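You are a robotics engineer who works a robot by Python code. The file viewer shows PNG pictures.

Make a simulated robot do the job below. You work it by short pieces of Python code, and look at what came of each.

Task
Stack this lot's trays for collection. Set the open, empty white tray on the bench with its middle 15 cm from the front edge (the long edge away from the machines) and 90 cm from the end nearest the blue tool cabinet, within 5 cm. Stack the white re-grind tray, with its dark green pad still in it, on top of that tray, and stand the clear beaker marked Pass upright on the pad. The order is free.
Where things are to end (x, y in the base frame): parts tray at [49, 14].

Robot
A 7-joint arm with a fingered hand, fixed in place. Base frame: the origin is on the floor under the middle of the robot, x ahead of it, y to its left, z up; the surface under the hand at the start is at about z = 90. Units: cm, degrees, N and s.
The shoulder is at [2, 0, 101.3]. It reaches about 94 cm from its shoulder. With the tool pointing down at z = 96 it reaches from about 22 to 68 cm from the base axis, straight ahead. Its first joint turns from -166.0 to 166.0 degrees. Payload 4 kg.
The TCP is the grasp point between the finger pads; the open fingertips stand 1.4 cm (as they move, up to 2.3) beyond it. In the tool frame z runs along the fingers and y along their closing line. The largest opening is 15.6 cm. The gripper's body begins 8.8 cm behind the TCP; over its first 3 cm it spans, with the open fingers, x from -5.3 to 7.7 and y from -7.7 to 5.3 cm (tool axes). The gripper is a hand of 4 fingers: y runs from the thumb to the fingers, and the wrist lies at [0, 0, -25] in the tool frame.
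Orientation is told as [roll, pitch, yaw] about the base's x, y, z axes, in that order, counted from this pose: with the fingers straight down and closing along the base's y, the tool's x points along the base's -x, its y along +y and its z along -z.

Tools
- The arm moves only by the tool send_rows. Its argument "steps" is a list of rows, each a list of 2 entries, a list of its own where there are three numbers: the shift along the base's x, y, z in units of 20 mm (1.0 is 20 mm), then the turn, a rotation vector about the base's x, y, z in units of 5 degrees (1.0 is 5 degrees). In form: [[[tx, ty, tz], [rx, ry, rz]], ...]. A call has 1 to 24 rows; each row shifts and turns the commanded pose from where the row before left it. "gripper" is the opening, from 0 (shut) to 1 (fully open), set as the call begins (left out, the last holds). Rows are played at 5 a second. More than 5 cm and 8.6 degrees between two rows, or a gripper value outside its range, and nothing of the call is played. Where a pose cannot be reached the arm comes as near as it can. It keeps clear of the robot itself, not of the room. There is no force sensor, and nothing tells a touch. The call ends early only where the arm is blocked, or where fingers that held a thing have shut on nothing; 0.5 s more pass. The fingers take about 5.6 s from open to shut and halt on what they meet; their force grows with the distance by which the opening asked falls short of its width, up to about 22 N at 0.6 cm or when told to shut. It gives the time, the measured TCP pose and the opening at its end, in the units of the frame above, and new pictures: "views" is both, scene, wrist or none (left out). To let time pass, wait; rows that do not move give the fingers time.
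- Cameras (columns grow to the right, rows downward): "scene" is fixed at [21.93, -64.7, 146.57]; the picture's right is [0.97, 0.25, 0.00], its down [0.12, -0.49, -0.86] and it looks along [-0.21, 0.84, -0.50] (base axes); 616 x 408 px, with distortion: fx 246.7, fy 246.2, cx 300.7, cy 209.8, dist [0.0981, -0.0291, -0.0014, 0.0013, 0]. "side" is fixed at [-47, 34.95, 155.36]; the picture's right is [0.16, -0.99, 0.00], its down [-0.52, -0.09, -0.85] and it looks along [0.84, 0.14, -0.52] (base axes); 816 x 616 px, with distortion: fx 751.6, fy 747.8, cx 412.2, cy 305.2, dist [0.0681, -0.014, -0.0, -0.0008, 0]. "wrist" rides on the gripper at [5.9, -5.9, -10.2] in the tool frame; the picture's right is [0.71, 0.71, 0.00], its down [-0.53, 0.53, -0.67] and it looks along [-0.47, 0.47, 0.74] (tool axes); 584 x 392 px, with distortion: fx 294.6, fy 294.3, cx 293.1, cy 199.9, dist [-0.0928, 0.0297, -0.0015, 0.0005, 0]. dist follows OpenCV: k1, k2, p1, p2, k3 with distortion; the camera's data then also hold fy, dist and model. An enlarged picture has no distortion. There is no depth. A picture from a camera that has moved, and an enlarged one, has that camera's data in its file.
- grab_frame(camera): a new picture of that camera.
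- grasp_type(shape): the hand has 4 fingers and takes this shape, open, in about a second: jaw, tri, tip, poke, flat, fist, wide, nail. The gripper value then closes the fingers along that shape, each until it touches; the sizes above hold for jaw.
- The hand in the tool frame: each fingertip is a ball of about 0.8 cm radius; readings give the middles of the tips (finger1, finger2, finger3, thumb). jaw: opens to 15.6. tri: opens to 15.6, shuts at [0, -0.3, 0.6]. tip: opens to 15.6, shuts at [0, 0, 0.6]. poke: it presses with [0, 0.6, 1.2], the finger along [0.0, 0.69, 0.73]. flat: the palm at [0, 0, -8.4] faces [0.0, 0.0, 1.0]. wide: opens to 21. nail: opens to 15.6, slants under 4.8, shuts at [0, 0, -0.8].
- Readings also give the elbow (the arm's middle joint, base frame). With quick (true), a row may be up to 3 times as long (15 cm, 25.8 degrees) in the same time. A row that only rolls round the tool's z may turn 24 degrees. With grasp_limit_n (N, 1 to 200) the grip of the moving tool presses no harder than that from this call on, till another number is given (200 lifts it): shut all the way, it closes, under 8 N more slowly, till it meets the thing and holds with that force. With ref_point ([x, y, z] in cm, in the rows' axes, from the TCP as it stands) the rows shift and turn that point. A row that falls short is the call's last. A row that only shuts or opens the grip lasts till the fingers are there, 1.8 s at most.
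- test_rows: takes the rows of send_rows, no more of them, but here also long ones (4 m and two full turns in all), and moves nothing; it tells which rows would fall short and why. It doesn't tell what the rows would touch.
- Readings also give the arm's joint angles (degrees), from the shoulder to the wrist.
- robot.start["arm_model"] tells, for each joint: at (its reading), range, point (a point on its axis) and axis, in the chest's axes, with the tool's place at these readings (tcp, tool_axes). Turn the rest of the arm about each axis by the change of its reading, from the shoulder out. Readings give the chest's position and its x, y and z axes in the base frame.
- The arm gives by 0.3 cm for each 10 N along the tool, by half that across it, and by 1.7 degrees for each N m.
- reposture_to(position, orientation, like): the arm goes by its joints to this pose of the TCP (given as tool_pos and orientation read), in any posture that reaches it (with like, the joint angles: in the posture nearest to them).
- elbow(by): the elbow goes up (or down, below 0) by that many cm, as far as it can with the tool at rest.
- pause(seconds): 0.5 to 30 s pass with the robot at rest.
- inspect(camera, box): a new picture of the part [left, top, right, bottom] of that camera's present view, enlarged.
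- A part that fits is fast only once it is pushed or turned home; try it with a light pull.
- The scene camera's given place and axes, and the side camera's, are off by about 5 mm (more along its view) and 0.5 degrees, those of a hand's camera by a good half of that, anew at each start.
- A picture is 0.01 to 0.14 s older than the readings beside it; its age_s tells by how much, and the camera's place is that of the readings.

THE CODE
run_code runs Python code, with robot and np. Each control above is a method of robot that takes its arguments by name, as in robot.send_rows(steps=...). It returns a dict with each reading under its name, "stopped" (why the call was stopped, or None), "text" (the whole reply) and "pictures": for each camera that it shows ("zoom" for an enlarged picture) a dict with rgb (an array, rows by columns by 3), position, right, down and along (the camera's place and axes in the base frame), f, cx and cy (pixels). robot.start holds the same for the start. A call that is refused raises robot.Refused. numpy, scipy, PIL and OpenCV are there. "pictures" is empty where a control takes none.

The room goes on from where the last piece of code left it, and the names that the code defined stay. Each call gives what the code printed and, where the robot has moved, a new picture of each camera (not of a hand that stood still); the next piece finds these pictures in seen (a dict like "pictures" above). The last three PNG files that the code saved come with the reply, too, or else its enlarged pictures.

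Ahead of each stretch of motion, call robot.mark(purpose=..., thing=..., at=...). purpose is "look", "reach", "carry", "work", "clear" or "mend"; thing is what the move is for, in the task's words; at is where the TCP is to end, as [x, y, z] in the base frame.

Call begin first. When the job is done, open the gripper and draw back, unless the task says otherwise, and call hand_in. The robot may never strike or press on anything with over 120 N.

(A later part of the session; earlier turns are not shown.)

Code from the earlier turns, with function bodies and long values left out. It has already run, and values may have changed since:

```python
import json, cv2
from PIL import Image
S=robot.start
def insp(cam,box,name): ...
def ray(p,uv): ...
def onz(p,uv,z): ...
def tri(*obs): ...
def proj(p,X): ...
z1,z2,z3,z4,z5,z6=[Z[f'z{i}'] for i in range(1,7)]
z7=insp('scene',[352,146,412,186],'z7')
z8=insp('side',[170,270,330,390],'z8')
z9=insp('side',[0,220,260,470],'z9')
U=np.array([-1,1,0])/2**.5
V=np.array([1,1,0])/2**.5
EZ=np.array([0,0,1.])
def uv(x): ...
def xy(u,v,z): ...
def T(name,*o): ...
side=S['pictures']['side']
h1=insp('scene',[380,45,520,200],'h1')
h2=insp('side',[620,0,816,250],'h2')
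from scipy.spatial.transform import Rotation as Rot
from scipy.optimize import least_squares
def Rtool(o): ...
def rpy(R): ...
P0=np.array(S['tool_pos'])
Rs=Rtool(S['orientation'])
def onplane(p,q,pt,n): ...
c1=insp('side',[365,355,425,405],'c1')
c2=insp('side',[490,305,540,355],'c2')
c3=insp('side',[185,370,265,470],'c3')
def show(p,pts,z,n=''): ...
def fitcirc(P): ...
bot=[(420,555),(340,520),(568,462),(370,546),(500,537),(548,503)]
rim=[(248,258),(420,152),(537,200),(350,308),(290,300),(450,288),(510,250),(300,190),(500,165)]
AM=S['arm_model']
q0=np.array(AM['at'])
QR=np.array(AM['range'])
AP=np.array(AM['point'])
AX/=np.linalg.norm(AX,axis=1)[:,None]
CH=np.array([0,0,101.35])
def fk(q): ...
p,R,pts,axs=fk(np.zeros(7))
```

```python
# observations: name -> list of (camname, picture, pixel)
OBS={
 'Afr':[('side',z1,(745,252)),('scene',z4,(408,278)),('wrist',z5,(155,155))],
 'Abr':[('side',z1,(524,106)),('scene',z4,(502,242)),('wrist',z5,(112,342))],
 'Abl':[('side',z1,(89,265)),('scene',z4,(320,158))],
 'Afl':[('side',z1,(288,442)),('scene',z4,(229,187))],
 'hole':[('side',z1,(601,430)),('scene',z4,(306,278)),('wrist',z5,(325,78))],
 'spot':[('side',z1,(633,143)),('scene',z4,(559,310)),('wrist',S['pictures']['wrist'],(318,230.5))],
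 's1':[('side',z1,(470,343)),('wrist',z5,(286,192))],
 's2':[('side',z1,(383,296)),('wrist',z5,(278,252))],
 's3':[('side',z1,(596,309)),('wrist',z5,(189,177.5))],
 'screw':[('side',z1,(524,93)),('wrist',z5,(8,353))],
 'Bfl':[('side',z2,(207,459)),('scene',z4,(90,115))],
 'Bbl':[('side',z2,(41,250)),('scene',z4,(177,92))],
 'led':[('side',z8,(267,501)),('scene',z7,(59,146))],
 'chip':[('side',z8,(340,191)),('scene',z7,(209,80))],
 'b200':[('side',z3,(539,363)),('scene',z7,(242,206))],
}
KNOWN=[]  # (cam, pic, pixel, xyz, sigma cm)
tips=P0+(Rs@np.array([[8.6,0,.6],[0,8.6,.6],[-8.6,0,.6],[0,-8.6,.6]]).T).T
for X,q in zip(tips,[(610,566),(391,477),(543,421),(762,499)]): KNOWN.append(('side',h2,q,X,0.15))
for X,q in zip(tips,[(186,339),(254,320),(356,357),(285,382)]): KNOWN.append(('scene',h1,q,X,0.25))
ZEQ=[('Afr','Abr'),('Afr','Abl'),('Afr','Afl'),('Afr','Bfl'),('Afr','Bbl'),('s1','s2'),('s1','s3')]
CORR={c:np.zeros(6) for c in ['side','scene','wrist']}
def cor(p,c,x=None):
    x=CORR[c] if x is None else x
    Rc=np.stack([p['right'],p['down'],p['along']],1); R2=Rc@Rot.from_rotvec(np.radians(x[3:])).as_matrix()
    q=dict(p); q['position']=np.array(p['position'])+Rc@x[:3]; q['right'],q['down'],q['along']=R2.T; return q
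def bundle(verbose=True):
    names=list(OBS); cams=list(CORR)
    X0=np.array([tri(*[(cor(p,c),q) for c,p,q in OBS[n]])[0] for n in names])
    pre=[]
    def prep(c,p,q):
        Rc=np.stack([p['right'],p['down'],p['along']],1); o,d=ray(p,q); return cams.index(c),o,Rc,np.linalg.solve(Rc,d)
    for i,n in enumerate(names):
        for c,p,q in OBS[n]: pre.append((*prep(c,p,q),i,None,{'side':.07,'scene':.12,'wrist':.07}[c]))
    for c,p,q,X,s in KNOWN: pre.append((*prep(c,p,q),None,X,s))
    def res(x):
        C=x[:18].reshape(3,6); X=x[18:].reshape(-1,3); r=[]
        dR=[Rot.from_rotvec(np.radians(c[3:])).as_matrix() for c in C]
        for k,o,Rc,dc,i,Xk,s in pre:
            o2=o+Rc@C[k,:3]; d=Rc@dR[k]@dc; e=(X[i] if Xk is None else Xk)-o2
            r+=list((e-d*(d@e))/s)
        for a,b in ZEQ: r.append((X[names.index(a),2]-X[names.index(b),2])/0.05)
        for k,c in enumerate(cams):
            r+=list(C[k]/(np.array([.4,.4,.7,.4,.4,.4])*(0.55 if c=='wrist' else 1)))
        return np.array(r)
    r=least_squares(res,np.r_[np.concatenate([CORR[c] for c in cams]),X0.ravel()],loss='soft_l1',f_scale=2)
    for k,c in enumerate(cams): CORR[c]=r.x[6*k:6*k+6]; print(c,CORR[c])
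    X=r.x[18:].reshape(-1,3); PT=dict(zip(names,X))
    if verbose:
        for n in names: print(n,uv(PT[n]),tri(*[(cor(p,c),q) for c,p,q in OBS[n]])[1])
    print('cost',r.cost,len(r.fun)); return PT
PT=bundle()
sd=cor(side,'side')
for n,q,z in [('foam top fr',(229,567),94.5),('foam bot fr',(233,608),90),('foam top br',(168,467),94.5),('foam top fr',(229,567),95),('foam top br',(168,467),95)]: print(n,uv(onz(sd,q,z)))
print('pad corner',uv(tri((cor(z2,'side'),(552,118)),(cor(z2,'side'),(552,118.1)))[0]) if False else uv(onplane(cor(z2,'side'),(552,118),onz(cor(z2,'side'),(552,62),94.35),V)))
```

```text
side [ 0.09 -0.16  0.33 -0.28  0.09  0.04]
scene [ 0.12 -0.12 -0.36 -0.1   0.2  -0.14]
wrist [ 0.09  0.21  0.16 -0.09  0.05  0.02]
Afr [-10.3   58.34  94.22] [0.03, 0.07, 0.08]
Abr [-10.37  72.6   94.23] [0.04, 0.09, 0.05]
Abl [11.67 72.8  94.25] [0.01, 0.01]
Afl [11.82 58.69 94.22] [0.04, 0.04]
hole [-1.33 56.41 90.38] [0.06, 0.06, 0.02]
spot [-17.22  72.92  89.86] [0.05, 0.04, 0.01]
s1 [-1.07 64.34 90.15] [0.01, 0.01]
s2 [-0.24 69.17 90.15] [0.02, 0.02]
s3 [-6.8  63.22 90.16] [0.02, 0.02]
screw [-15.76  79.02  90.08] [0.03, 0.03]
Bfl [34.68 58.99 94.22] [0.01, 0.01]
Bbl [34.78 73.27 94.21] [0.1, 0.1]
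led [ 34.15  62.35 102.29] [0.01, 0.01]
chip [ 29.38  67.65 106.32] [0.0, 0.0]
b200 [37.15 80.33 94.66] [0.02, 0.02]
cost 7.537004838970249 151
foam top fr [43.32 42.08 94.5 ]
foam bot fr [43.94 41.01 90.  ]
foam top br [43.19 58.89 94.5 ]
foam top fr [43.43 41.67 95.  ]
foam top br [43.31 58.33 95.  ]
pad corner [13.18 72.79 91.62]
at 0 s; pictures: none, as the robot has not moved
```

```python
from scipy.interpolate import PchipInterpolator
CMD={'p':P0.copy(),'R':Rs.copy()}
def plan(wps,start=None,vmax=3.2,wmax=6.5,nmin=3,n=None):
    """wps: list of (pos,R). smooth eased path -> list of poses"""
    p0,Ra=start if start else (CMD['p'],CMD['R'])
    P=np.array([p0]+[w[0] for w in wps]); RR=[Ra]+[w[1] for w in wps]
    rv=np.array([Rot.from_matrix(R@Ra.T).as_rotvec() for R in RR])
    seg=[max(np.linalg.norm(P[i+1]-P[i])/vmax,np.degrees(Rot.from_matrix(RR[i+1]@RR[i].T).magnitude())/wmax,1e-3)*(wps[i][2] if len(wps[i])>2 else 1) for i in range(len(wps))]
    s=np.r_[0,np.cumsum(seg)]
    B=np.stack([U,V,EZ],1)
    fp=PchipInterpolator(s,P@B); fr=PchipInterpolator(s,rv)
    n=n or max(nmin,int(np.ceil(s[-1]+2)))
    w=np.minimum(1,np.minimum(np.arange(1,n+1),np.arange(n,0,-1))/3.); t=np.cumsum(w)/w.sum()*s[-1]
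    return [(B@fp(x),Rot.from_rotvec(fr(x)).as_matrix()@Ra) for x in t]
def rows(poses,start=None):
    p,R=start if start else (CMD['p'],CMD['R']); out=[]
    for p2,R2 in poses:
        out.append([[float(x) for x in (p2-p)/2],[float(x) for x in np.degrees(Rot.from_matrix(R2@R.T).as_rotvec())/5]]); p,R=p2,R2
    return out
LAST={}
def report(r):
    LAST.clear(); LAST.update(r)
    print('t',r['t'],'stopped',r['stopped'],'pos',r['tool_pos'],'uvz',uv(r['tool_pos']),'ori',r['orientation'],'| cmd',uv(CMD['p']),rpy(CMD['R']))
    print(' width',r['gripper_width'],r['shape'],r['fingertips'],'\n q',r['joint angles'],'elbow',r['elbow'])
    extra=[l for l in r['text'].split('\n') if not l.split(':')[0] in r]
    if extra: print(extra)
def go(poses,**kw):
    r=robot.send_rows(steps=rows(poses),**kw)
    CMD['p'],CMD['R']=poses[-1][0].copy(),poses[-1][1].copy(); report(r); return r
def hold(n=1,**kw): return go([(CMD['p'],CMD['R'])]*n,**kw)
def test(poses): print(robot.test_rows(steps=rows(poses))['text'])
R45=Rtool([0,0,45.7])
pA=xy(-3.4,65.55,93.6)
path=plan([(xy(-5,62,100.5),R45),(pA+[0,0,3.2],R45)])
print(len(path)); test(path)
Rt=Rtool([0,0,45])
pT=np.array([49,14,93.6])-4.1*U
RB=Rot.from_rotvec(np.radians(10)*V).as_matrix()@Rt
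print('zB',uv(RB[:,2]))
test([(pA+[0,0,3.2],R45),(pA,R45),(pA+[0,0,4],R45),(pT+[0,0,4],Rt),(pT,Rt),(pT+[0,0,5],Rt),(xy(5,64,98),RB),(xy(17.3,66.1,95),RB),(xy(17.3,66.1,93.6),RB)])
```

```text
15
would fall short: row 7, 8, 9, 10, 11, 12, 13, 14, 15 (row 7: joint 1 at its end (1 is at the shoulder); short by 1.3 cm and 2.0 degrees; another posture of the arm reaches the last pose)
fingertips at the last pose, as now bent (base frame): [[42.8, 37.8, 96.2], [42.6, 50.0, 96.2], [54.8, 50.1, 96.2], [54.9, 37.9, 96.2]]
zB [ 0.17  0.   -0.98]
would fall short: row 1, 2, 3, 4, 7, 8, 9 (row 1: joint 1 at its end (1 is at the shoulder); short by 21.2 cm and 24.0 degrees; another posture of the arm reaches the last pose)
fingertips at the last pose, as now bent (base frame): [[28.4, 53.0, 93.0], [28.5, 65.0, 94.5], [40.5, 65.1, 93.0], [40.4, 53.0, 91.5]]
at 0 s; pictures: scene, wrist, side
```

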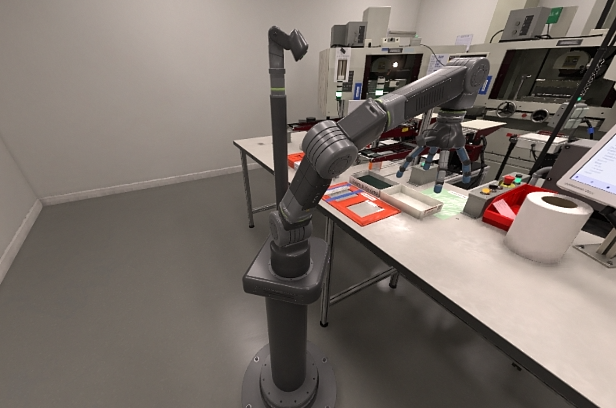

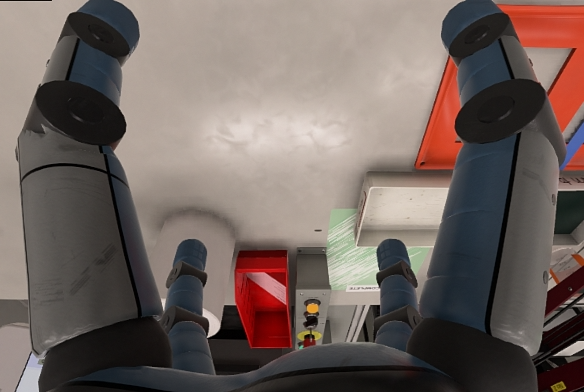

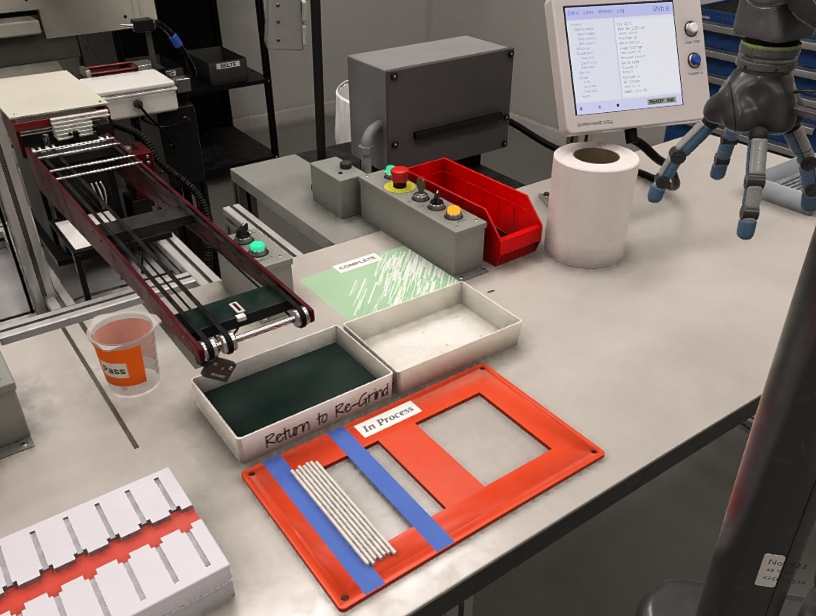

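```python
SH=np.array([2,0,101.35])
def Rz(a): return Rot.from_euler('z',a,degrees=True).as_matrix()
def Ry(a): return Rot.from_euler('y',a,degrees=True).as_matrix()
_p,RT0,_pts,_=fk(np.zeros(7))
E0=np.array([3.73,0,32.57]); W0=np.array([0,0,69.0])
def wrap(a): return (np.array(a)+180)%360-180
from scipy.optimize import brentq
def ik(p,R,psi,wb=-1):
    W=p-25.04*R[:,2]-SH; d=np.linalg.norm(W)
    f=lambda a:np.linalg.norm(E0+Ry(a)@(W0-E0))-d
    if f(12.4)<0 or f(175)>0: return None
    q4=brentq(f,12.4,175); w=E0+Ry(q4)@(W0-E0); a=w/d; b=E0-a*(a@E0); b/=np.linalg.norm(b)
    n=W/d; up=EZ-n*n[2]; up/=np.linalg.norm(up); e=Rot.from_rotvec(n*np.radians(psi)).apply(up)
    R3=np.stack([n,e,np.cross(n,e)],1)@np.stack([a,b,np.cross(a,b)],1).T
    a1,a2,a3=Rot.from_matrix(R3).as_euler('ZYZ',degrees=True)
    a5,a6,a7=Rot.from_matrix((R3@Ry(q4)).T@R@RT0.T).as_euler('ZYZ',degrees=True)
    if wb<0: a5,a6,a7=a5+180,-a6,a7+180
    return wrap([-a1,a2,a3,q4,a5,a6,a7])
def margin(q): return np.minimum(q-QR[:,0],QR[:,1]-q).min()
def Rside(az,pitch,camroll):
    """tool z: az deg from +v toward +u, pitch down; camroll 0: camera up, +90: camera to the left"""
    a,b=np.radians([az,pitch]); z=np.cos(b)*(np.cos(a)*V+np.sin(a)*U)-np.sin(b)*EZ
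    left=np.cross(EZ,z); left/=np.linalg.norm(left); up=np.cross(z,left)
    c=np.cos(np.radians(camroll))*up+np.sin(np.radians(camroll))*left; s=np.cross(z,c)
    x=(c+s)/2**.5; y=(s-c)/2**.5
    return np.stack([x,y,z],1)
keys={'start':(P0,Rs),'hoverA':(pA+[0,0,5],R45),'A':(pA,R45),'T':(pT,Rt),'B':(xy(17.3,66.1,93.6),RB),'Bup':(xy(17.3,66.1,94.8),RB),'TB':(xy(-31,44.5,98),RB),
 'beakL':(xy(39.5,81.5,97),Rside(2,2,90)),'beakUp':(xy(39.5,81.5,97),Rside(2,2,0)),
 'placeL v':(xy(-24.7,43,103),Rside(0,2,90)),'placeL -u':(xy(-23.2,44.5,103),Rside(-90,2,90)),'placeL diag':(xy(-24,43.3,103),Rside(-30,2,90))}
for k,(p,R) in keys.items():
    print(k,'wrist dist',np.linalg.norm(p-25.04*R[:,2]-SH).round(2))
    for psi in [-60,-35,35,60]:
        q=ik(p,R,psi)
        if q is not None: print('   ',psi,q.round(0),'margin',margin(q).round(0),'elbow',uv(fk(q)[2][3]).round(0),np.linalg.norm(fk(q)[0]-p).round(2))
```

```text
start wrist dist 59.44
    -60 [ -75.   39. -107.   75. -139. -112.   72.] margin 3.0 elbow [  6.  20. 127.] 0.01
    -35 [ -80.   24.  -92.   75. -155. -105.   85.] margin 9.0 elbow [  3.  14. 131.] 0.0
    35 [  50.   24.   92.   75.  156. -105.  125.] margin 8.0 elbow [-15.   4. 131.] 0.02
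    60 [  45.   39.  107.   75.  139. -112.  138.] margin 3.0 elbow [-21.   5. 127.] 0.02
hoverA wrist dist 67.93
    -60 [ -62.   62.  -67.   36. -124. -100.   73.] margin 15.0 elbow [  4.  31. 115.] 0.01
    -35 [ -56.   56.  -41.   36. -147.  -95.   78.] margin 17.0 elbow [  2.  30. 117.] 0.0
    35 [-30.  56.  41.  36. 147. -95.  97.] margin 17.0 elbow [ -6.  30. 117.] 0.02
    60 [ -25.   62.   67.   36.  124. -100.  102.] margin 15.0 elbow [ -8.  30. 115.] 0.03
A wrist dist 66.46
    -60 [ -67.   64.  -68.   46. -123.  -94.   69.] margin 21.0 elbow [  6.  31. 114.] 0.01
    -35 [ -60.   56.  -42.   46. -146.  -87.   75.] margin 18.0 elbow [  3.  30. 117.] 0.0
    35 [-27.  56.  42.  46. 146. -87. 100.] margin 18.0 elbow [ -8.  29. 117.] 0.02
    60 [-20.  64.  68.  46. 123. -94. 106.] margin 21.0 elbow [-11.  30. 114.] 0.03
T wrist dist 53.96
    -60 [ -64.   55.  -85.   90. -125.  -85.   22.] margin 30.0 elbow [  4.  28. 120.] 0.01
    -35 [ -57.   38.  -63.   90. -145.  -73.   34.] margin 19.0 elbow [ -0.  23. 126.] 0.01
    35 [ 32.  38.  63.  90. 145. -73.  81.] margin 19.0 elbow [-21.   9. 126.] 0.02
    60 [ 39.  55.  85.  90. 125. -85.  93.] margin 30.0 elbow [-28.   8. 120.] 0.02
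B wrist dist 68.39
    -60 [ -73.   68.  -65.   32. -112.  -96.   90.] margin 19.0 elbow [ 10.  30. 112.] 0.01
    -35 [ -68.   62.  -39.   32. -136.  -91.   94.] margin 24.0 elbow [  8.  30. 114.] 0.0
    35 [-47.  62.  39.  32. 156. -88. 111.] margin 8.0 elbow [  2.  31. 114.] 0.02
    60 [-42.  68.  65.  32. 131. -92. 116.] margin 23.0 elbow [  0.  32. 112.] 0.03
Bup wrist dist 68.69
    -60 [ -72.   68.  -65.   29. -112.  -98.   92.] margin 17.0 elbow [  9.  30. 112.] 0.01
    -35 [ -67.   62.  -39.   29. -136.  -93.   95.] margin 22.0 elbow [  8.  30. 114.] 0.0
    35 [-48.  62.  39.  29. 156. -91. 111.] margin 8.0 elbow [  2.  32. 114.] 0.02
    60 [-43.  68.  65.  29. 132. -94. 115.] margin 21.0 elbow [  1.  32. 112.] 0.03
TB wrist dist 58.84
    -60 [ -50.   55.  -82.   77. -122. -100.   22.] margin 15.0 elbow [ -3.  29. 120.] 0.01
    -35 [ -43.   39.  -57.   77. -142.  -90.   31.] margin 22.0 elbow [ -5.  24. 125.] 0.01
    35 [ 29.  39.  57.  77. 157. -84.  70.] margin 7.0 elbow [-22.  11. 125.] 0.02
    60 [ 37.  55.  82.  77. 136. -92.  83.] margin 23.0 elbow [-28.   9. 120.] 0.02
beakL wrist dist 68.18
    -60 [-97.  84. -60.  34. 129. -22. -20.] margin 32.0 elbow [ 22.  24. 103.] 0.01
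    -35 [-91.  78. -36.  34.  99. -28. -14.] margin 32.0 elbow [ 21.  25. 105.] 0.01
    35 [-71.  78.  36.  34.  40. -45. -24.] margin 32.0 elbow [ 15.  30. 105.] 0.02
    60 [-65.  84.  60.  34.  21. -49. -32.] margin 32.0 elbow [ 13.  31. 103.] 0.02
beakUp wrist dist 68.18
    -60 [-97.  84. -60.  34. 129. -22.  70.] margin 32.0 elbow [ 22.  24. 103.] 0.01
    -35 [-91.  78. -36.  34.  99. -28.  76.] margin 32.0 elbow [ 21.  25. 105.] 0.02
    35 [-71.  78.  36.  34.  40. -45.  66.] margin 32.0 elbow [ 15.  30. 105.] 0.03
    60 [-65.  84.  60.  34.  21. -49.  58.] margin 32.0 elbow [ 13.  31. 103.] 0.03
placeL v wrist dist 28.69
    -60 [ -71.   60.  -90.  144.  -31. -111.  108.] margin 3.0 elbow [  8.  28. 118.] 0.02
    -35 [-69.  35. -84. 144. -46. -96.  90.] margin 3.0 elbow [  3.  20. 128.] 0.02
    35 [ 88.  35.  84. 144. -65. -43.  53.] margin 3.0 elbow [-18.  -9. 128.] 0.01
    60 [ 90.  60.  90. 144. -59. -23.  34.] margin 3.0 elbow [-24. -16. 118.] 0.01
placeL -u wrist dist 43.28
    -60 [-109.   62.  -78.  115.  141.  -49.  -18.] margin 23.0 elbow [ 23.  17. 116.] 0.01
    -35 [-99.  41. -60. 115. 118. -64.  -3.] margin 32.0 elbow [ 15.  17. 125.] 0.01
    35 [   1.   41.   60.  115.   72. -119.    2.] margin -4.0 elbow [-16.  20. 125.] 0.02
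    60 [  11.   62.   78.  115.   50. -137.  -10.] margin -22.0 elbow [-23.  21. 116.] 0.02
placeL diag wrist dist 22.73
    -60 [-109.   60.  -96.  155.   -6.  -61.  108.] margin -8.0 elbow [ 22.  17. 118.] 0.02
    -35 [-112.   35.  -97.  155.   -2.  -59.   81.] margin -8.0 elbow [ 14.  12. 128.] 0.02
    35 [ 75.  35.  97. 155.   9. -63.   6.] margin -8.0 elbow [-19.  -5. 128.] 0.01
    60 [ 72.  60.  96. 155.  10. -67. -19.] margin -8.0 elbow [-28.  -8. 118.] 0.01
at 0 s; pictures: none, as the robot has not moved
```

```python
pH=xy(-5.5,60,104)
for psi in [25,35,45]:
    qh=ik(pH,R45,psi); print(psi,qh)
    for s in np.linspace(0,1,9):
        p,R,pts,_=fk(q0+(qh-q0)*s); print('  ',round(s,2),uv(p),'tool z',uv(R[:,2]),'elbow',pts[3])
sc=cor(S['pictures']['scene'],'scene')
print('monitor corner',uv(tri((sd,(562,135)),(sc,(557,184)))[0]))
print('roll top',uv(tri((sd,(597,156)),(sc,(558,202)))[0]))
print('estop',uv(tri((sd,(400,170)),(sc,(509,178)))[0]))
```

```text
25 [-22.78  40.05  36.45  53.82 157.53 -91.95  95.74]
   0.0 [-22.28  37.57 118.65] tool z [-0.  0. -1.] elbow [ 14.68  -9.13 130.17]
   0.12 [-18.94  37.13 126.07] tool z [-0.15  0.15 -0.98] elbow [  9.56  -7.17 132.43]
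   0.25 [-13.96  38.29 130.28] tool z [-0.29  0.23 -0.93] elbow [  5.91  -3.43 133.72]
   0.38 [ -8.8   41.4  130.81] tool z [-0.39  0.25 -0.89] elbow [  4.31   1.32 134.02]
   0.5 [ -4.8   45.92 127.88] tool z [-0.44  0.23 -0.87] elbow [  4.98   6.15 133.41]
   0.62 [ -2.67  50.76 122.34] tool z [-0.43  0.17 -0.89] elbow [  7.74  10.14 131.99]
   0.75 [ -2.35  54.92 115.52] tool z [-0.36  0.1  -0.93] elbow [ 12.08  12.55 129.91]
   0.88 [ -3.39  57.95 108.93] tool z [-0.21  0.03 -0.98] elbow [ 17.29  12.91 127.31]
   1.0 [ -5.48  60.   104.  ] tool z [ 0.  0. -1.] elbow [ 22.58  11.05 124.35]
35 [-17.52  43.29  49.17  53.82 148.68 -93.89  99.57]
   0.0 [-22.28  37.57 118.65] tool z [-0.  0. -1.] elbow [ 14.68  -9.13 130.17]
   0.12 [-18.63  37.06 126.53] tool z [-0.18  0.15 -0.97] elbow [  9.3   -7.   132.53]
   0.25 [-13.17  38.32 130.77] tool z [-0.34  0.23 -0.91] elbow [  5.57  -2.94 133.81]
   0.38 [ -7.64  41.71 130.91] tool z [-0.45  0.24 -0.86] elbow [  4.13   2.13 133.99]
   0.5 [ -3.54  46.49 127.34] tool z [-0.5   0.21 -0.84] elbow [  5.17   7.12 133.19]
   0.62 [ -1.56  51.39 121.21] tool z [-0.48  0.16 -0.86] elbow [  8.42  11.02 131.55]
   0.75 [ -1.49  55.39 114.14] tool z [-0.4   0.08 -0.91] elbow [ 13.24  13.03 129.25]
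   0.88 [ -2.84  58.16 107.91] tool z [-0.23  0.02 -0.97] elbow [ 18.78  12.71 126.48]
   1.0 [ -5.48  60.   104.  ] tool z [ 0.  0. -1.] elbow [ 24.14   9.96 123.39]
45 [-13.67  47.18  60.68  53.82 139.95 -96.38 103.06]
   0.0 [-22.28  37.57 118.65] tool z [-0.  0. -1.] elbow [ 14.68  -9.13 130.17]
   0.12 [-18.25  37.   126.95] tool z [-0.2   0.15 -0.97] elbow [  9.06  -6.77 132.64]
   0.25 [-12.26  38.39 131.16] tool z [-0.38  0.22 -0.9 ] elbow [  5.26  -2.35 133.89]
   0.38 [ -6.33  42.05 130.85] tool z [-0.5   0.23 -0.83] elbow [  4.     3.06 133.93]
   0.5 [ -2.13  47.07 126.61] tool z [-0.55  0.2  -0.81] elbow [  5.42   8.23 132.9 ]
   0.62 [ -0.27  51.98 119.9 ] tool z [-0.53  0.14 -0.83] elbow [  9.15  12.04 130.99]
   0.75 [ -0.44  55.78 112.67] tool z [-0.44  0.07 -0.9 ] elbow [ 14.42  13.67 128.43]
   0.88 [ -2.14  58.33 106.89] tool z [-0.25  0.01 -0.97] elbow [ 20.26  12.7  125.44]
   1.0 [ -5.48  60.   104.  ] tool z [ 0.  0. -1.] elbow [ 25.65   9.11 122.15]
monitor corner [-37.39  79.39 111.53]
roll top [-40.93  74.06 108.32]
estop [-18.22 100.97 102.3 ]
at 0 s; pictures: none, as the robot has not moved
```

```python
pH=xy(-4,62.5,103)
qh=ik(pH,R45,35); print(qh)
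robot.mark(purpose='reach',thing='open, empty white tray',at=[float(x) for x in pA])
r=robot.grasp_type(shape='wide'); report(r)
r=robot.reposture_to(position=[float(x) for x in pH],orientation=[0,0,45.7],like=[float(x) for x in qh])
CMD['p'],CMD['R']=pH.copy(),R45.copy(); report(r)
```

```text
[-24.74  48.24  44.81  44.45 148.1  -96.01  98.78]
t 0.9 stopped None pos [42.3, 10.8, 118.65] uvz [-22.27  37.55 118.65] ori [0.1, 0.0, 0.0] | cmd [-22.26  37.56 118.65] [0.1 0.  0. ]
 width 21.01 wide [[11.38, -0.03, -1.12], [-0.03, 11.35, -1.06], [-11.38, 0.08, -1.07], [-0.01, -11.29, -1.29]] 
 q [-130.5, -28.5, -83.3, 74.7, 150.3, -106.5, 128.9] elbow [14.76, -9.05, 130.21]
t 6.0 stopped None pos [47.05, 41.43, 102.96] uvz [ -3.97  62.56 102.96] ori [-0.1, -0.1, 45.5] | cmd [ -4.   62.5 103. ] [ 0.   0.  45.7]
 width 21.01 wide [[11.38, -0.03, -1.12], [-0.03, 11.35, -1.06], [-11.38, 0.08, -1.07], [-0.01, -11.29, -1.29]] 
 q [-24.7, 48.0, 44.5, 44.8, 148.3, -95.8, 98.9] elbow [24.44, 13.38, 121.27]
at 6 s; pictures: scene, wrist, side
```

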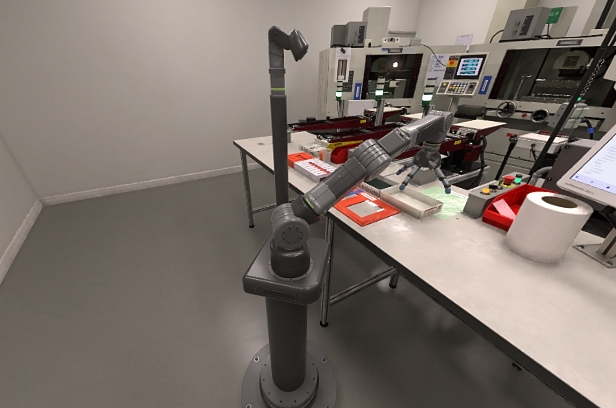

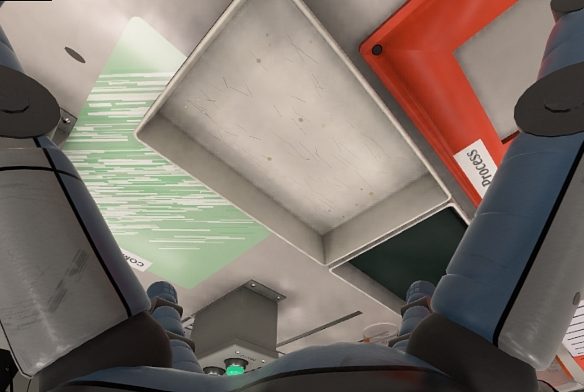

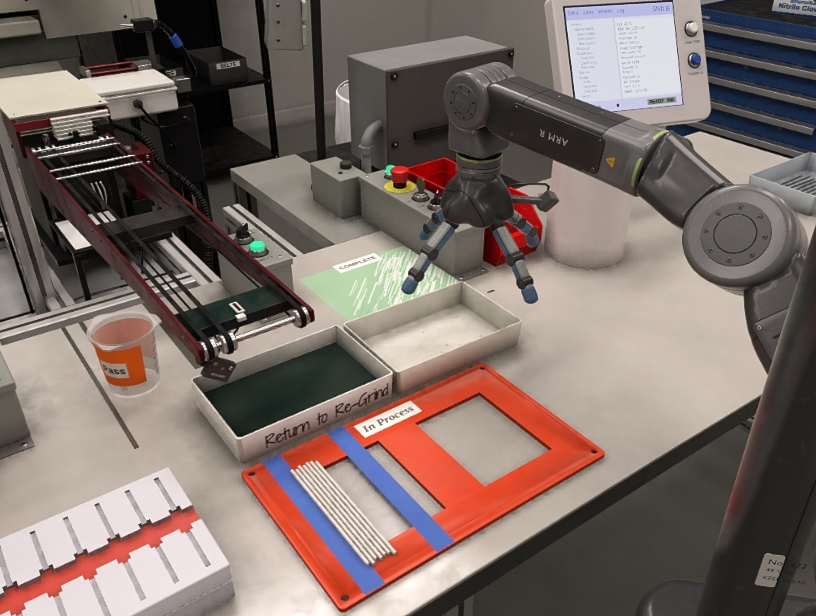

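```python
w1=seen['wrist']; s1=seen['side']; sc1=seen['scene']; L1=dict(LAST)
def rect(cu,cv,yaw,z,L=22.6,W=14.8):
    a=np.radians(yaw); eu=np.cos(a)*U-np.sin(a)*V; ev=np.sin(a)*U+np.cos(a)*V   # yaw CCW from above
    c=xy(cu,cv,z); return np.array([c+s*L/2*eu+t*W/2*ev for s,t in [(-1,-1),(1,-1),(1,1),(-1,1),(-1,-1)]])
def overlay(p,lines=(),pts=(),name='ov.png',k=2,crop=None):
    im=cv2.resize(p['rgb'],None,fx=k,fy=k,interpolation=cv2.INTER_CUBIC)
    cols=[(255,0,255),(0,200,255),(255,255,0),(0,255,0)]
    for j,L in enumerate(lines):
        X=np.concatenate([np.linspace(L[i],L[i+1],15) for i in range(len(L)-1)])
        q=(proj(p,X)+.5)*k-.5; cv2.polylines(im,[np.int32(np.clip(q,-5e3,5e3)*16)],False,cols[j%4],1,cv2.LINE_AA,4)
    for X in pts:
        q=(proj(p,X)[0]+.5)*k-.5; cv2.circle(im,tuple(np.int32(q*16)),48,(255,0,0),1,cv2.LINE_AA,4)
    if crop: im=im[crop[1]*k:crop[3]*k,crop[0]*k:crop[2]*k]
    Image.fromarray(im).save(name)
overlay(cor(w1,'wrist'),[rect(0.7,65.6,-0.7,94.22),rect(23.65,66.2,0,94.22)],[PT[n] for n in ['hole','spot','s1','s2','s3','screw']])
h4=insp('side',[380,50,600,320],'h4')
z10=insp('scene',[285,125,385,195],'z10')
```

```text
h4 {'position': array([-47.  ,  34.95, 155.36]), 'right': array([ 0.16, -0.99,  0.  ]), 'down': array([-0.52, -0.09, -0.85]), 'along': array([ 0.84,  0.14, -0.52]), 'f': 1707.9, 'cx': 231.9, 'cy': 578.2, 'age_s': 0.113, 'rgb': (612, 816, 3)}
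z10 {'position': array([ 21.93, -64.7 , 146.57]), 'right': array([0.97, 0.25, 0.  ]), 'down': array([ 0.12, -0.49, -0.86]), 'along': array([-0.21,  0.84, -0.5 ]), 'f': 1461.5, 'cx': 107.6, 'cy': 497.0, 'age_s': 0.109, 'rgb': (411, 616, 3)}
at 6 s; pictures: ov.png, h4.png, z10.png
```

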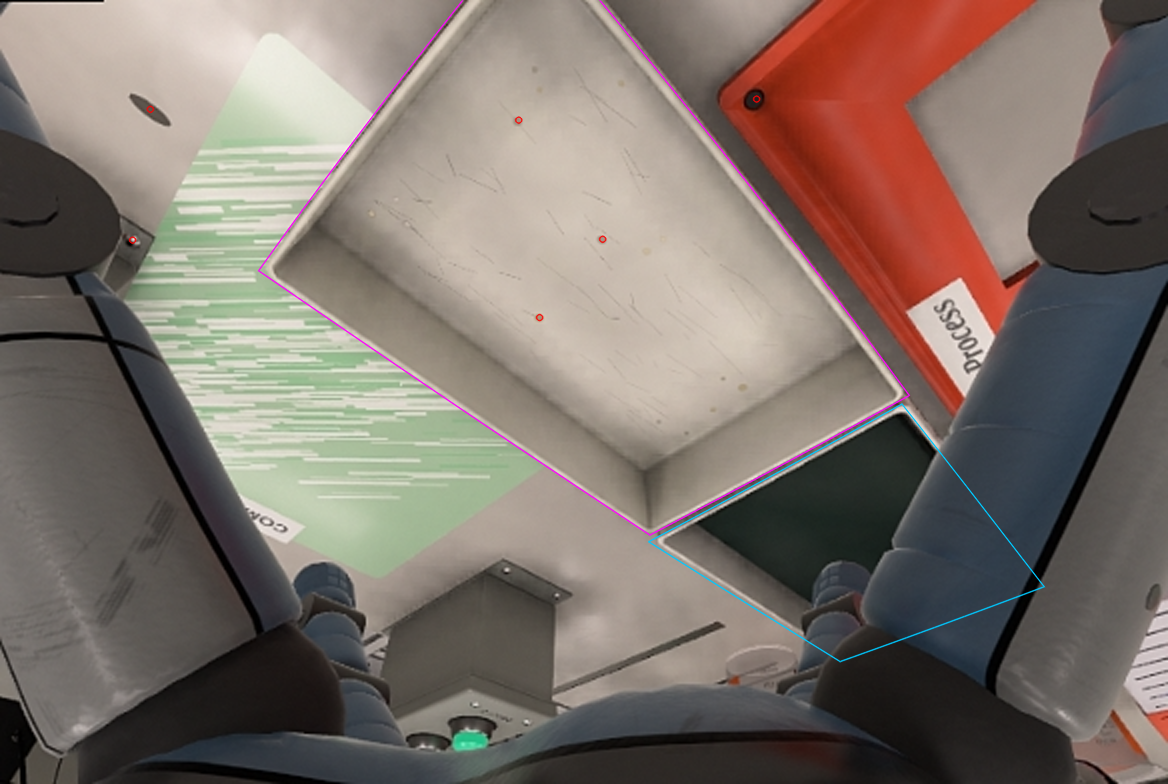

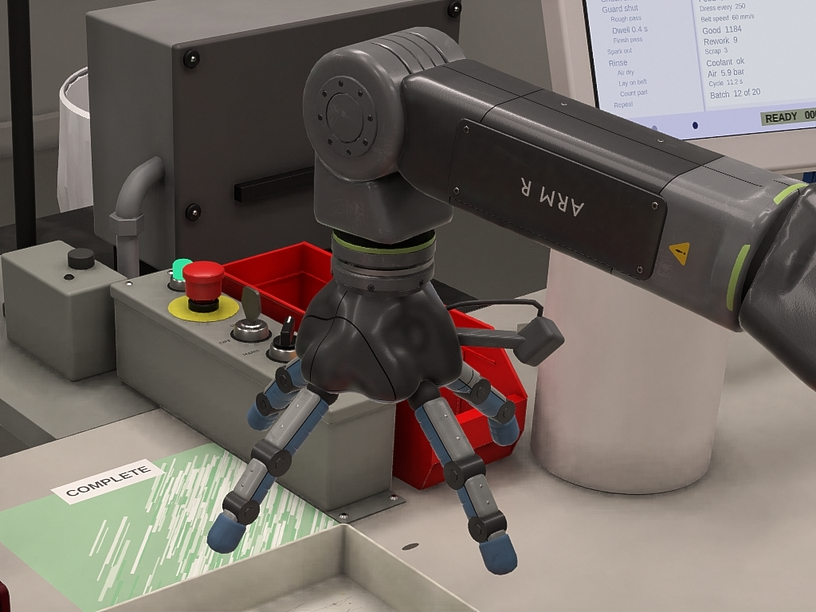

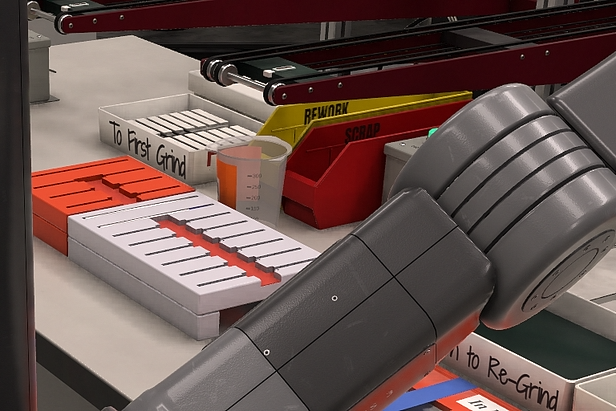

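```python
z10c=cor(z10,'scene')
print('2nd beaker',onz(z10c,(250,222),89.9),uv(onz(z10c,(250,222),89.9)))
x,e=tri((z10c,(197,295)),(sd,(229,567))); print('foam top corner',uv(x),e)
x,e=tri((z10c,(197,340)),(sd,(233,608))); print('foam bottom corner',uv(x),e)
z11=insp('scene',[312,140,342,168],'z11')
z12=insp('side',[0,440,260,616],'z12')
```

```text
2nd beaker [-1.16 94.38 89.9 ] [67.56 65.92 89.9 ]
foam top corner [43.3  42.14 94.49] [0.05, 0.05]
foam bottom corner [43.64 42.12 89.44] [0.55, 0.55]
z11 {'position': array([ 21.93, -64.7 , 146.57]), 'right': array([0.97, 0.25, 0.  ]), 'down': array([ 0.12, -0.49, -0.86]), 'along': array([-0.21,  0.84, -0.5 ]), 'f': 3659.7, 'cx': -79.0, 'cy': 1028.3, 'age_s': 0.109, 'rgb': (411, 616, 3)}
z12 {'position': array([-47.  ,  34.95, 155.36]), 'right': array([ 0.16, -0.99,  0.  ]), 'down': array([-0.52, -0.09, -0.85]), 'along': array([ 0.84,  0.14, -0.52]), 'f': 2419.9, 'cx': 1298.9, 'cy': -384.8, 'age_s': 0.113, 'rgb': (612, 816, 3)}
at 6 s; pictures: z11.png, z12.png
```

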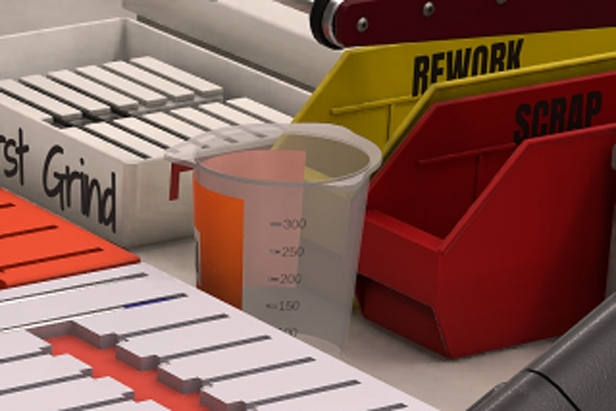

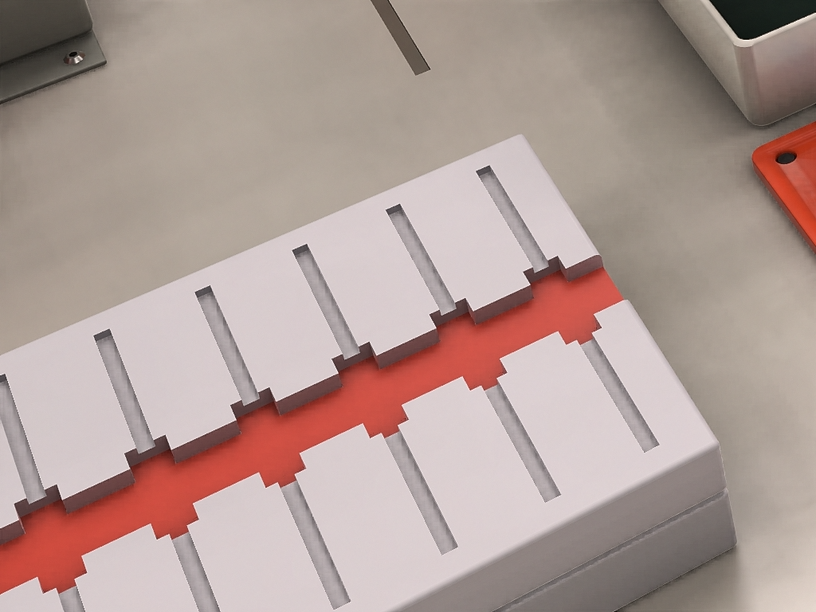

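```python
pA=xy(-3.3,65.62,93.55)
robot.mark(purpose='reach',thing='open, empty white tray',at=[float(x) for x in pA])
path=plan([(pA+[0,0,3.5],R45),(pA,R45)],vmax=2.0)
r=go(path,gripper=0.82)
r=hold(1,gripper=0.62,grasp_limit_n=14)
```

```text
t 8.0 stopped None pos [48.7, 44.07, 93.69] uvz [-3.27 65.6  93.69] ori [-0.1, -0.1, 45.5] | cmd [-3.3  65.62 93.55] [ 0.   0.  45.7]
 width 17.23 wide [[9.44, 0.06, 0.13], [0.06, 9.44, 0.1], [-9.41, 0.0, 0.07], [0.05, -9.42, 0.08]] 
 q [-25.3, 57.3, 47.3, 45.6, 141.6, -88.3, 101.4] elbow [26.64, 14.73, 116.8]
t 10.0 stopped None pos [48.66, 44.12, 93.7] uvz [-3.21 65.61 93.7 ] ori [-0.2, -0.2, 45.6] | cmd [-3.3  65.62 93.55] [ 0.   0.  45.7]
 width 12.93 wide [[8.01, 0.05, 0.6], [0.03, 5.81, 0.79], [-7.84, 0.08, 0.55], [-0.11, -7.4, 0.64]] 
 q [-25.4, 57.2, 47.3, 45.7, 141.5, -88.2, 101.4] elbow [26.64, 14.73, 116.8]
at 10 s; pictures: scene, wrist, side
```

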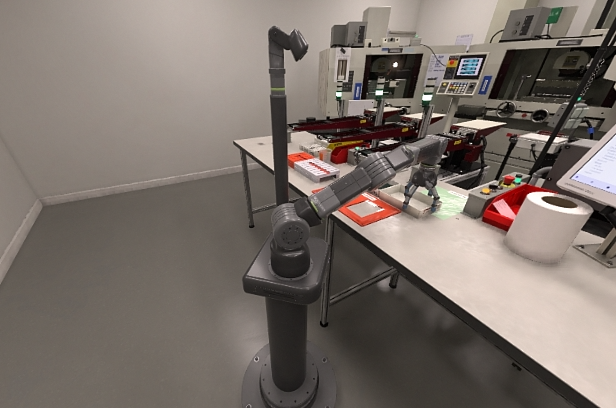

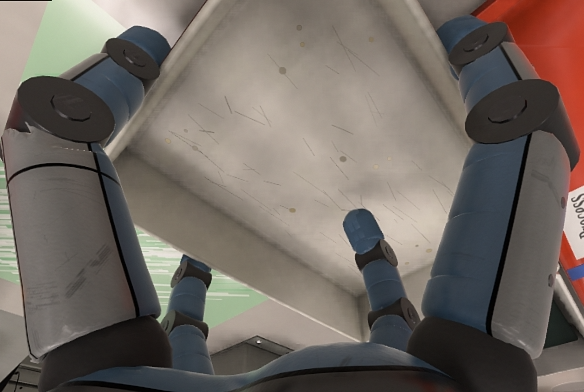

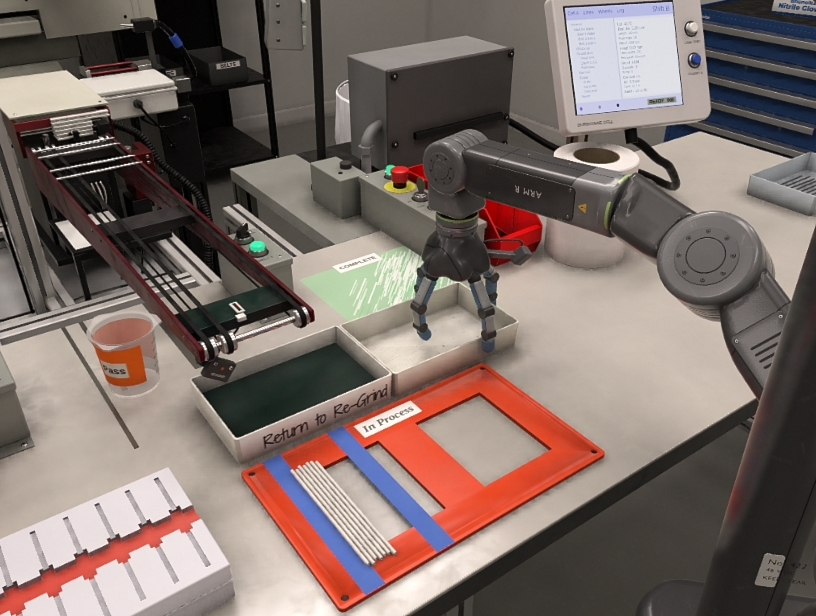

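```python
w2=seen['wrist']
overlay(cor(w2,'wrist'),[rect(0.7,65.6,-0.7,94.22),rect(23.65,66.2,0,94.22)],[PT[n] for n in ['s1','s2','s3']])
for n,q in [('s1',(343,159)),('s2',(292,210)),('s3',(282.5,70.5))]: print(n,uv(onz(cor(w2,'wrist'),q,90.15)),uv(PT[n]))
g1=insp('side',[320,260,540,410],'g1')
g2=insp('side',[395,210,535,360],'g2')
```

```text
s1 [-0.43 64.3  90.15] [-1.07 64.34 90.15]
s2 [ 0.4  69.09 90.15] [-0.24 69.17 90.15]
s3 [-6.14 63.28 90.15] [-6.8  63.22 90.16]
g1 {'position': array([-47.  ,  34.95, 155.36]), 'right': array([ 0.16, -0.99,  0.  ]), 'down': array([-0.52, -0.09, -0.85]), 'along': array([ 0.84,  0.14, -0.52]), 'f': 2792.0, 'cx': 341.8, 'cy': 194.8, 'age_s': 0.115, 'rgb': (612, 816, 3)}
g2 {'position': array([-47.  ,  34.95, 155.36]), 'right': array([ 0.16, -0.99,  0.  ]), 'down': array([-0.52, -0.09, -0.85]), 'along': array([ 0.84,  0.14, -0.52]), 'f': 3053.0, 'cx': 193.8, 'cy': 388.2, 'age_s': 0.115, 'rgb': (612, 816, 3)}
at 10 s; pictures: ov.png, g1.png, g2.png
```

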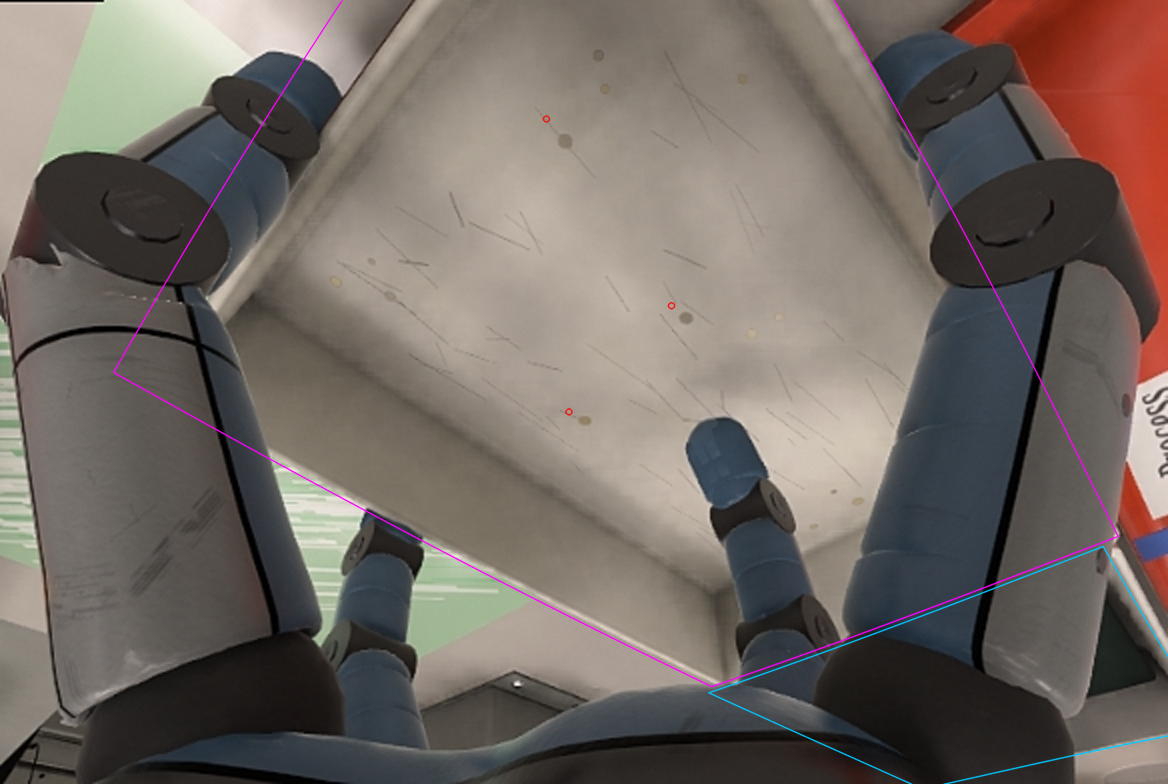

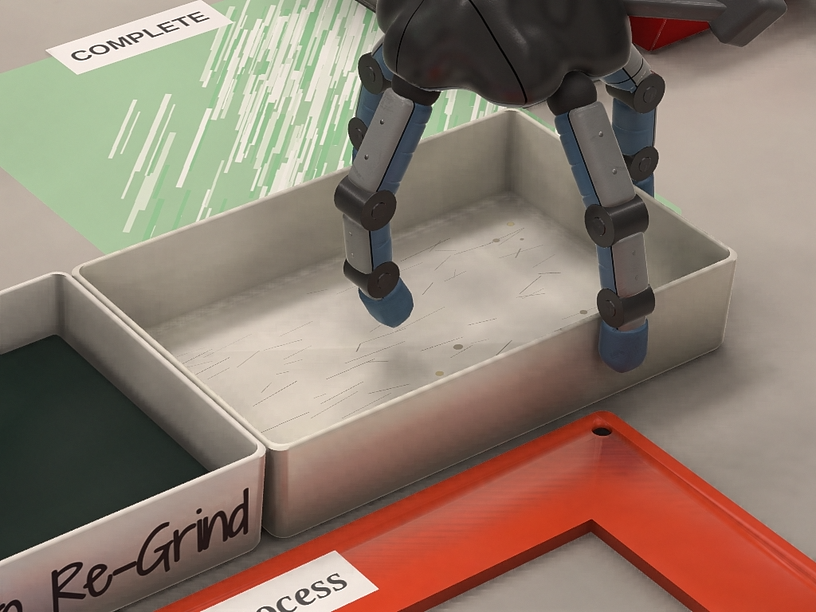

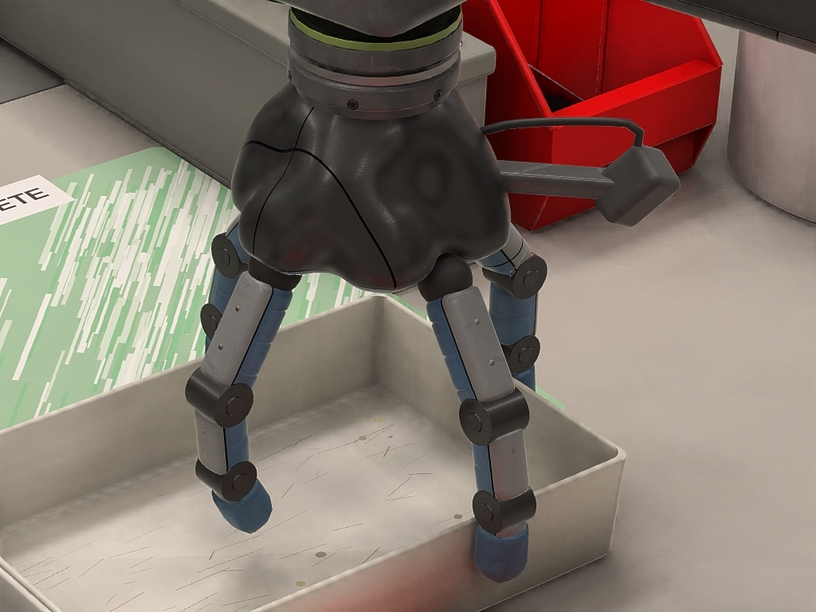

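```python
pT=np.array([49,14,93.55])-4.6*U
robot.mark(purpose='carry',thing='open, empty white tray',at=[float(x) for x in pT])
path=plan([(pA+xy(-0.7,0,0.9),R45),(pA+xy(-2,-1.2,3.5),R45)],vmax=1.2)
r=go(path)
g3=insp('side',[320,210,570,410],'g3')
```

```text
t 11.9 stopped None pos [49.22, 41.92, 97.03] uvz [-5.16 64.45 97.03] ori [-0.1, -0.1, 45.6] | cmd [-5.3  64.42 97.05] [ 0.   0.  45.7]
 width 12.89 wide [[8.07, 0.21, 0.51], [-0.02, 5.22, 0.81], [-7.84, 0.08, 0.55], [0.01, -7.15, 0.82]] 
 q [-22.6, 54.0, 48.3, 46.2, 142.5, -90.9, 99.7] elbow [26.46, 13.43, 118.39]
g3 {'position': array([-47.  ,  34.95, 155.36]), 'right': array([ 0.16, -0.99,  0.  ]), 'down': array([-0.52, -0.09, -0.85]), 'along': array([ 0.84,  0.14, -0.52]), 'f': 2290.7, 'cx': 308.3, 'cy': 291.3, 'age_s': 0.101, 'rgb': (612, 816, 3)}
at 12 s; pictures: scene, wrist, side, g3.png
```

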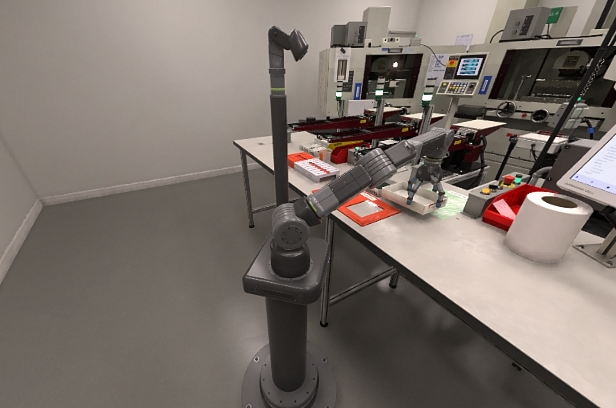

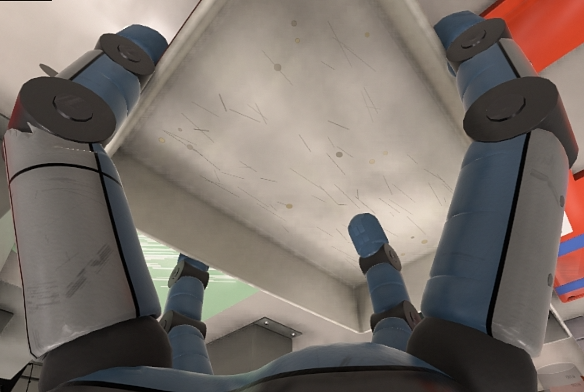

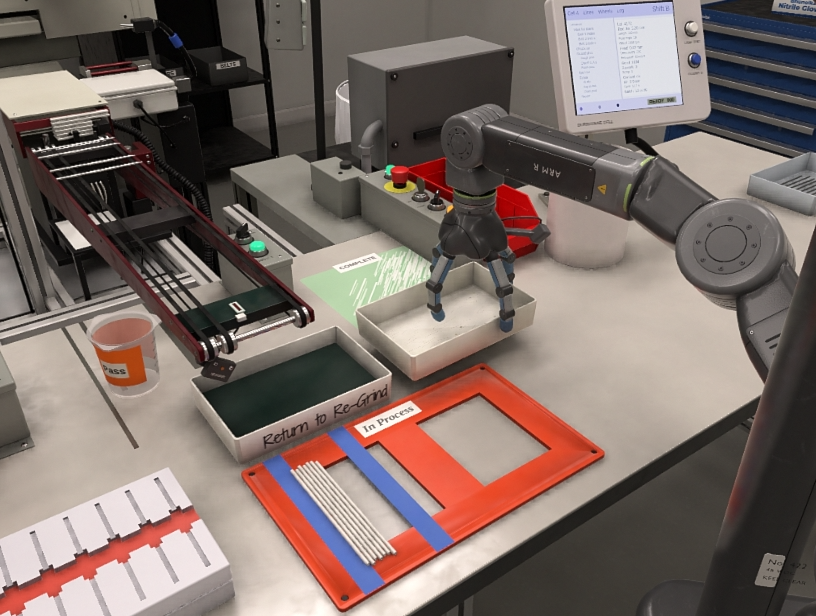

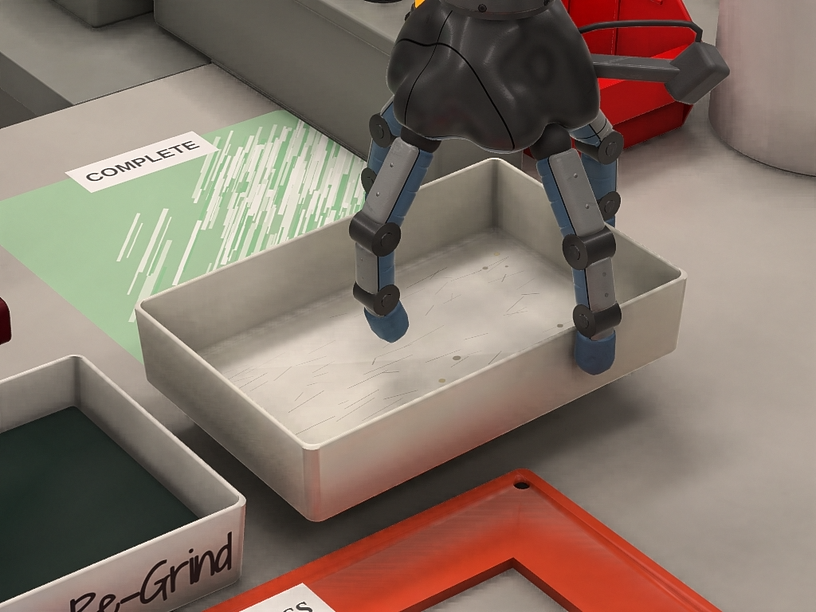

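```python
# tray model in its own frame (x along u, y along v, z=0 at the rim), from the first pictures
BUV=np.stack([U,V,EZ],1)
def tray_T(x):
    R=Rot.from_rotvec(np.radians(x[3]*U+x[4]*V+x[5]*EZ)).as_matrix()
    return xy(*x[:3]),R@BUV
c_,R_=tray_T([0.7,65.6,94.22,0,0,-0.7])
MOD={n:R_.T@(PT[n]-c_) for n in ['Afr','Abr','Abl','Afl','s1','s2','s3']}
print(MOD)
def fit_tray(obs,x0,prior=None):
    def res(x):
        c,R=tray_T(x); r=[]
        for p,n,q in obs:
            o,d=ray(p,q); e=c+R@(MOD[n] if isinstance(n,str) else np.array(n))-o; r+=list(e-d*(d@e))
        if prior is not None: r+=list((x-np.array(x0))*prior)
        return r
    r=least_squares(res,x0); print('fit u v z / rot about u v z',r.x,'max res',np.abs(r.fun).max().round(2)); return r.x
g3c=cor(g3,'side'); w3=cor(seen['wrist'],'wrist')
xA=fit_tray([(g3c,'Afr',(683,273)),(g3c,'Abr',(496,159)),(g3c,'Abl',(138,304)),(g3c,'Afl',(310,446)),(w3,'s1',(339.5,154.5)),(w3,'s2',(289,206)),(w3,'s3',(277.5,67.5))],[-.5,64.4,97.5,0,0,0])
print('offset from TCP',xA[:3]-uv(LAST['tool_pos']))
```

```text
{'Afr': array([-11.08,  -7.12,   0.  ]), 'Abr': array([-10.98,   7.13,   0.01]), 'Abl': array([11.05,  7.07,  0.03]), 'Afl': array([11.03, -7.05,  0.  ]), 's1': array([-1.79, -1.24, -4.07]), 's2': array([-0.9 ,  3.58, -4.07]), 's3': array([-7.52, -2.29, -4.06])}
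fit u v z / rot about u v z [-0.79 64.41 97.43  0.21 -2.51 -0.32] max res 0.11
offset from TCP [ 4.38 -0.03  0.4 ]
at 12 s; pictures: none, as the robot has not moved
```

```python
def rotV(a): return Rot.from_rotvec(np.radians(a)*V).as_matrix()
def rotU(a): return Rot.from_rotvec(np.radians(a)*U).as_matrix()
pT=np.array([49,14,93.55])-4.4*U
RT=rotV(2.5)@Rtool([0,0,46.0])
robot.mark(purpose='carry',thing='open, empty white tray',at=[float(x) for x in pT])
path=plan([(pT+xy(1.5,1.2,3.2),RT),(pT+[0,0,1.0],RT,1.5),(pT,RT,2.5)],vmax=2.8)
r=go(path)
g4=insp('side',[520,180,816,400],'g4')
```

```text
t 15.5 stopped None pos [52.11, 10.96, 93.72] uvz [-29.1   44.6   93.72] ori [2.6, -0.2, 46.0] | cmd [-29.15  44.55  93.55] [ 2.5  -0.04 46.  ]
 width 12.57 wide [[8.07, 0.21, 0.51], [-0.1, 5.15, 0.8], [-7.83, 0.21, 0.62], [0.01, -7.15, 0.82]] 
 q [32.4, 39.6, 63.5, 88.4, 146.4, -75.2, 78.9] elbow [22.45, -9.28, 125.29]
g4 {'position': array([-47.  ,  34.95, 155.36]), 'right': array([ 0.16, -0.99,  0.  ]), 'down': array([-0.52, -0.09, -0.85]), 'along': array([ 0.84,  0.14, -0.52]), 'f': 2086.3, 'cx': -292.6, 'cy': 348.1, 'age_s': 0.122, 'rgb': (612, 816, 3)}
at 16 s; pictures: scene, wrist, side, g4.png
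```

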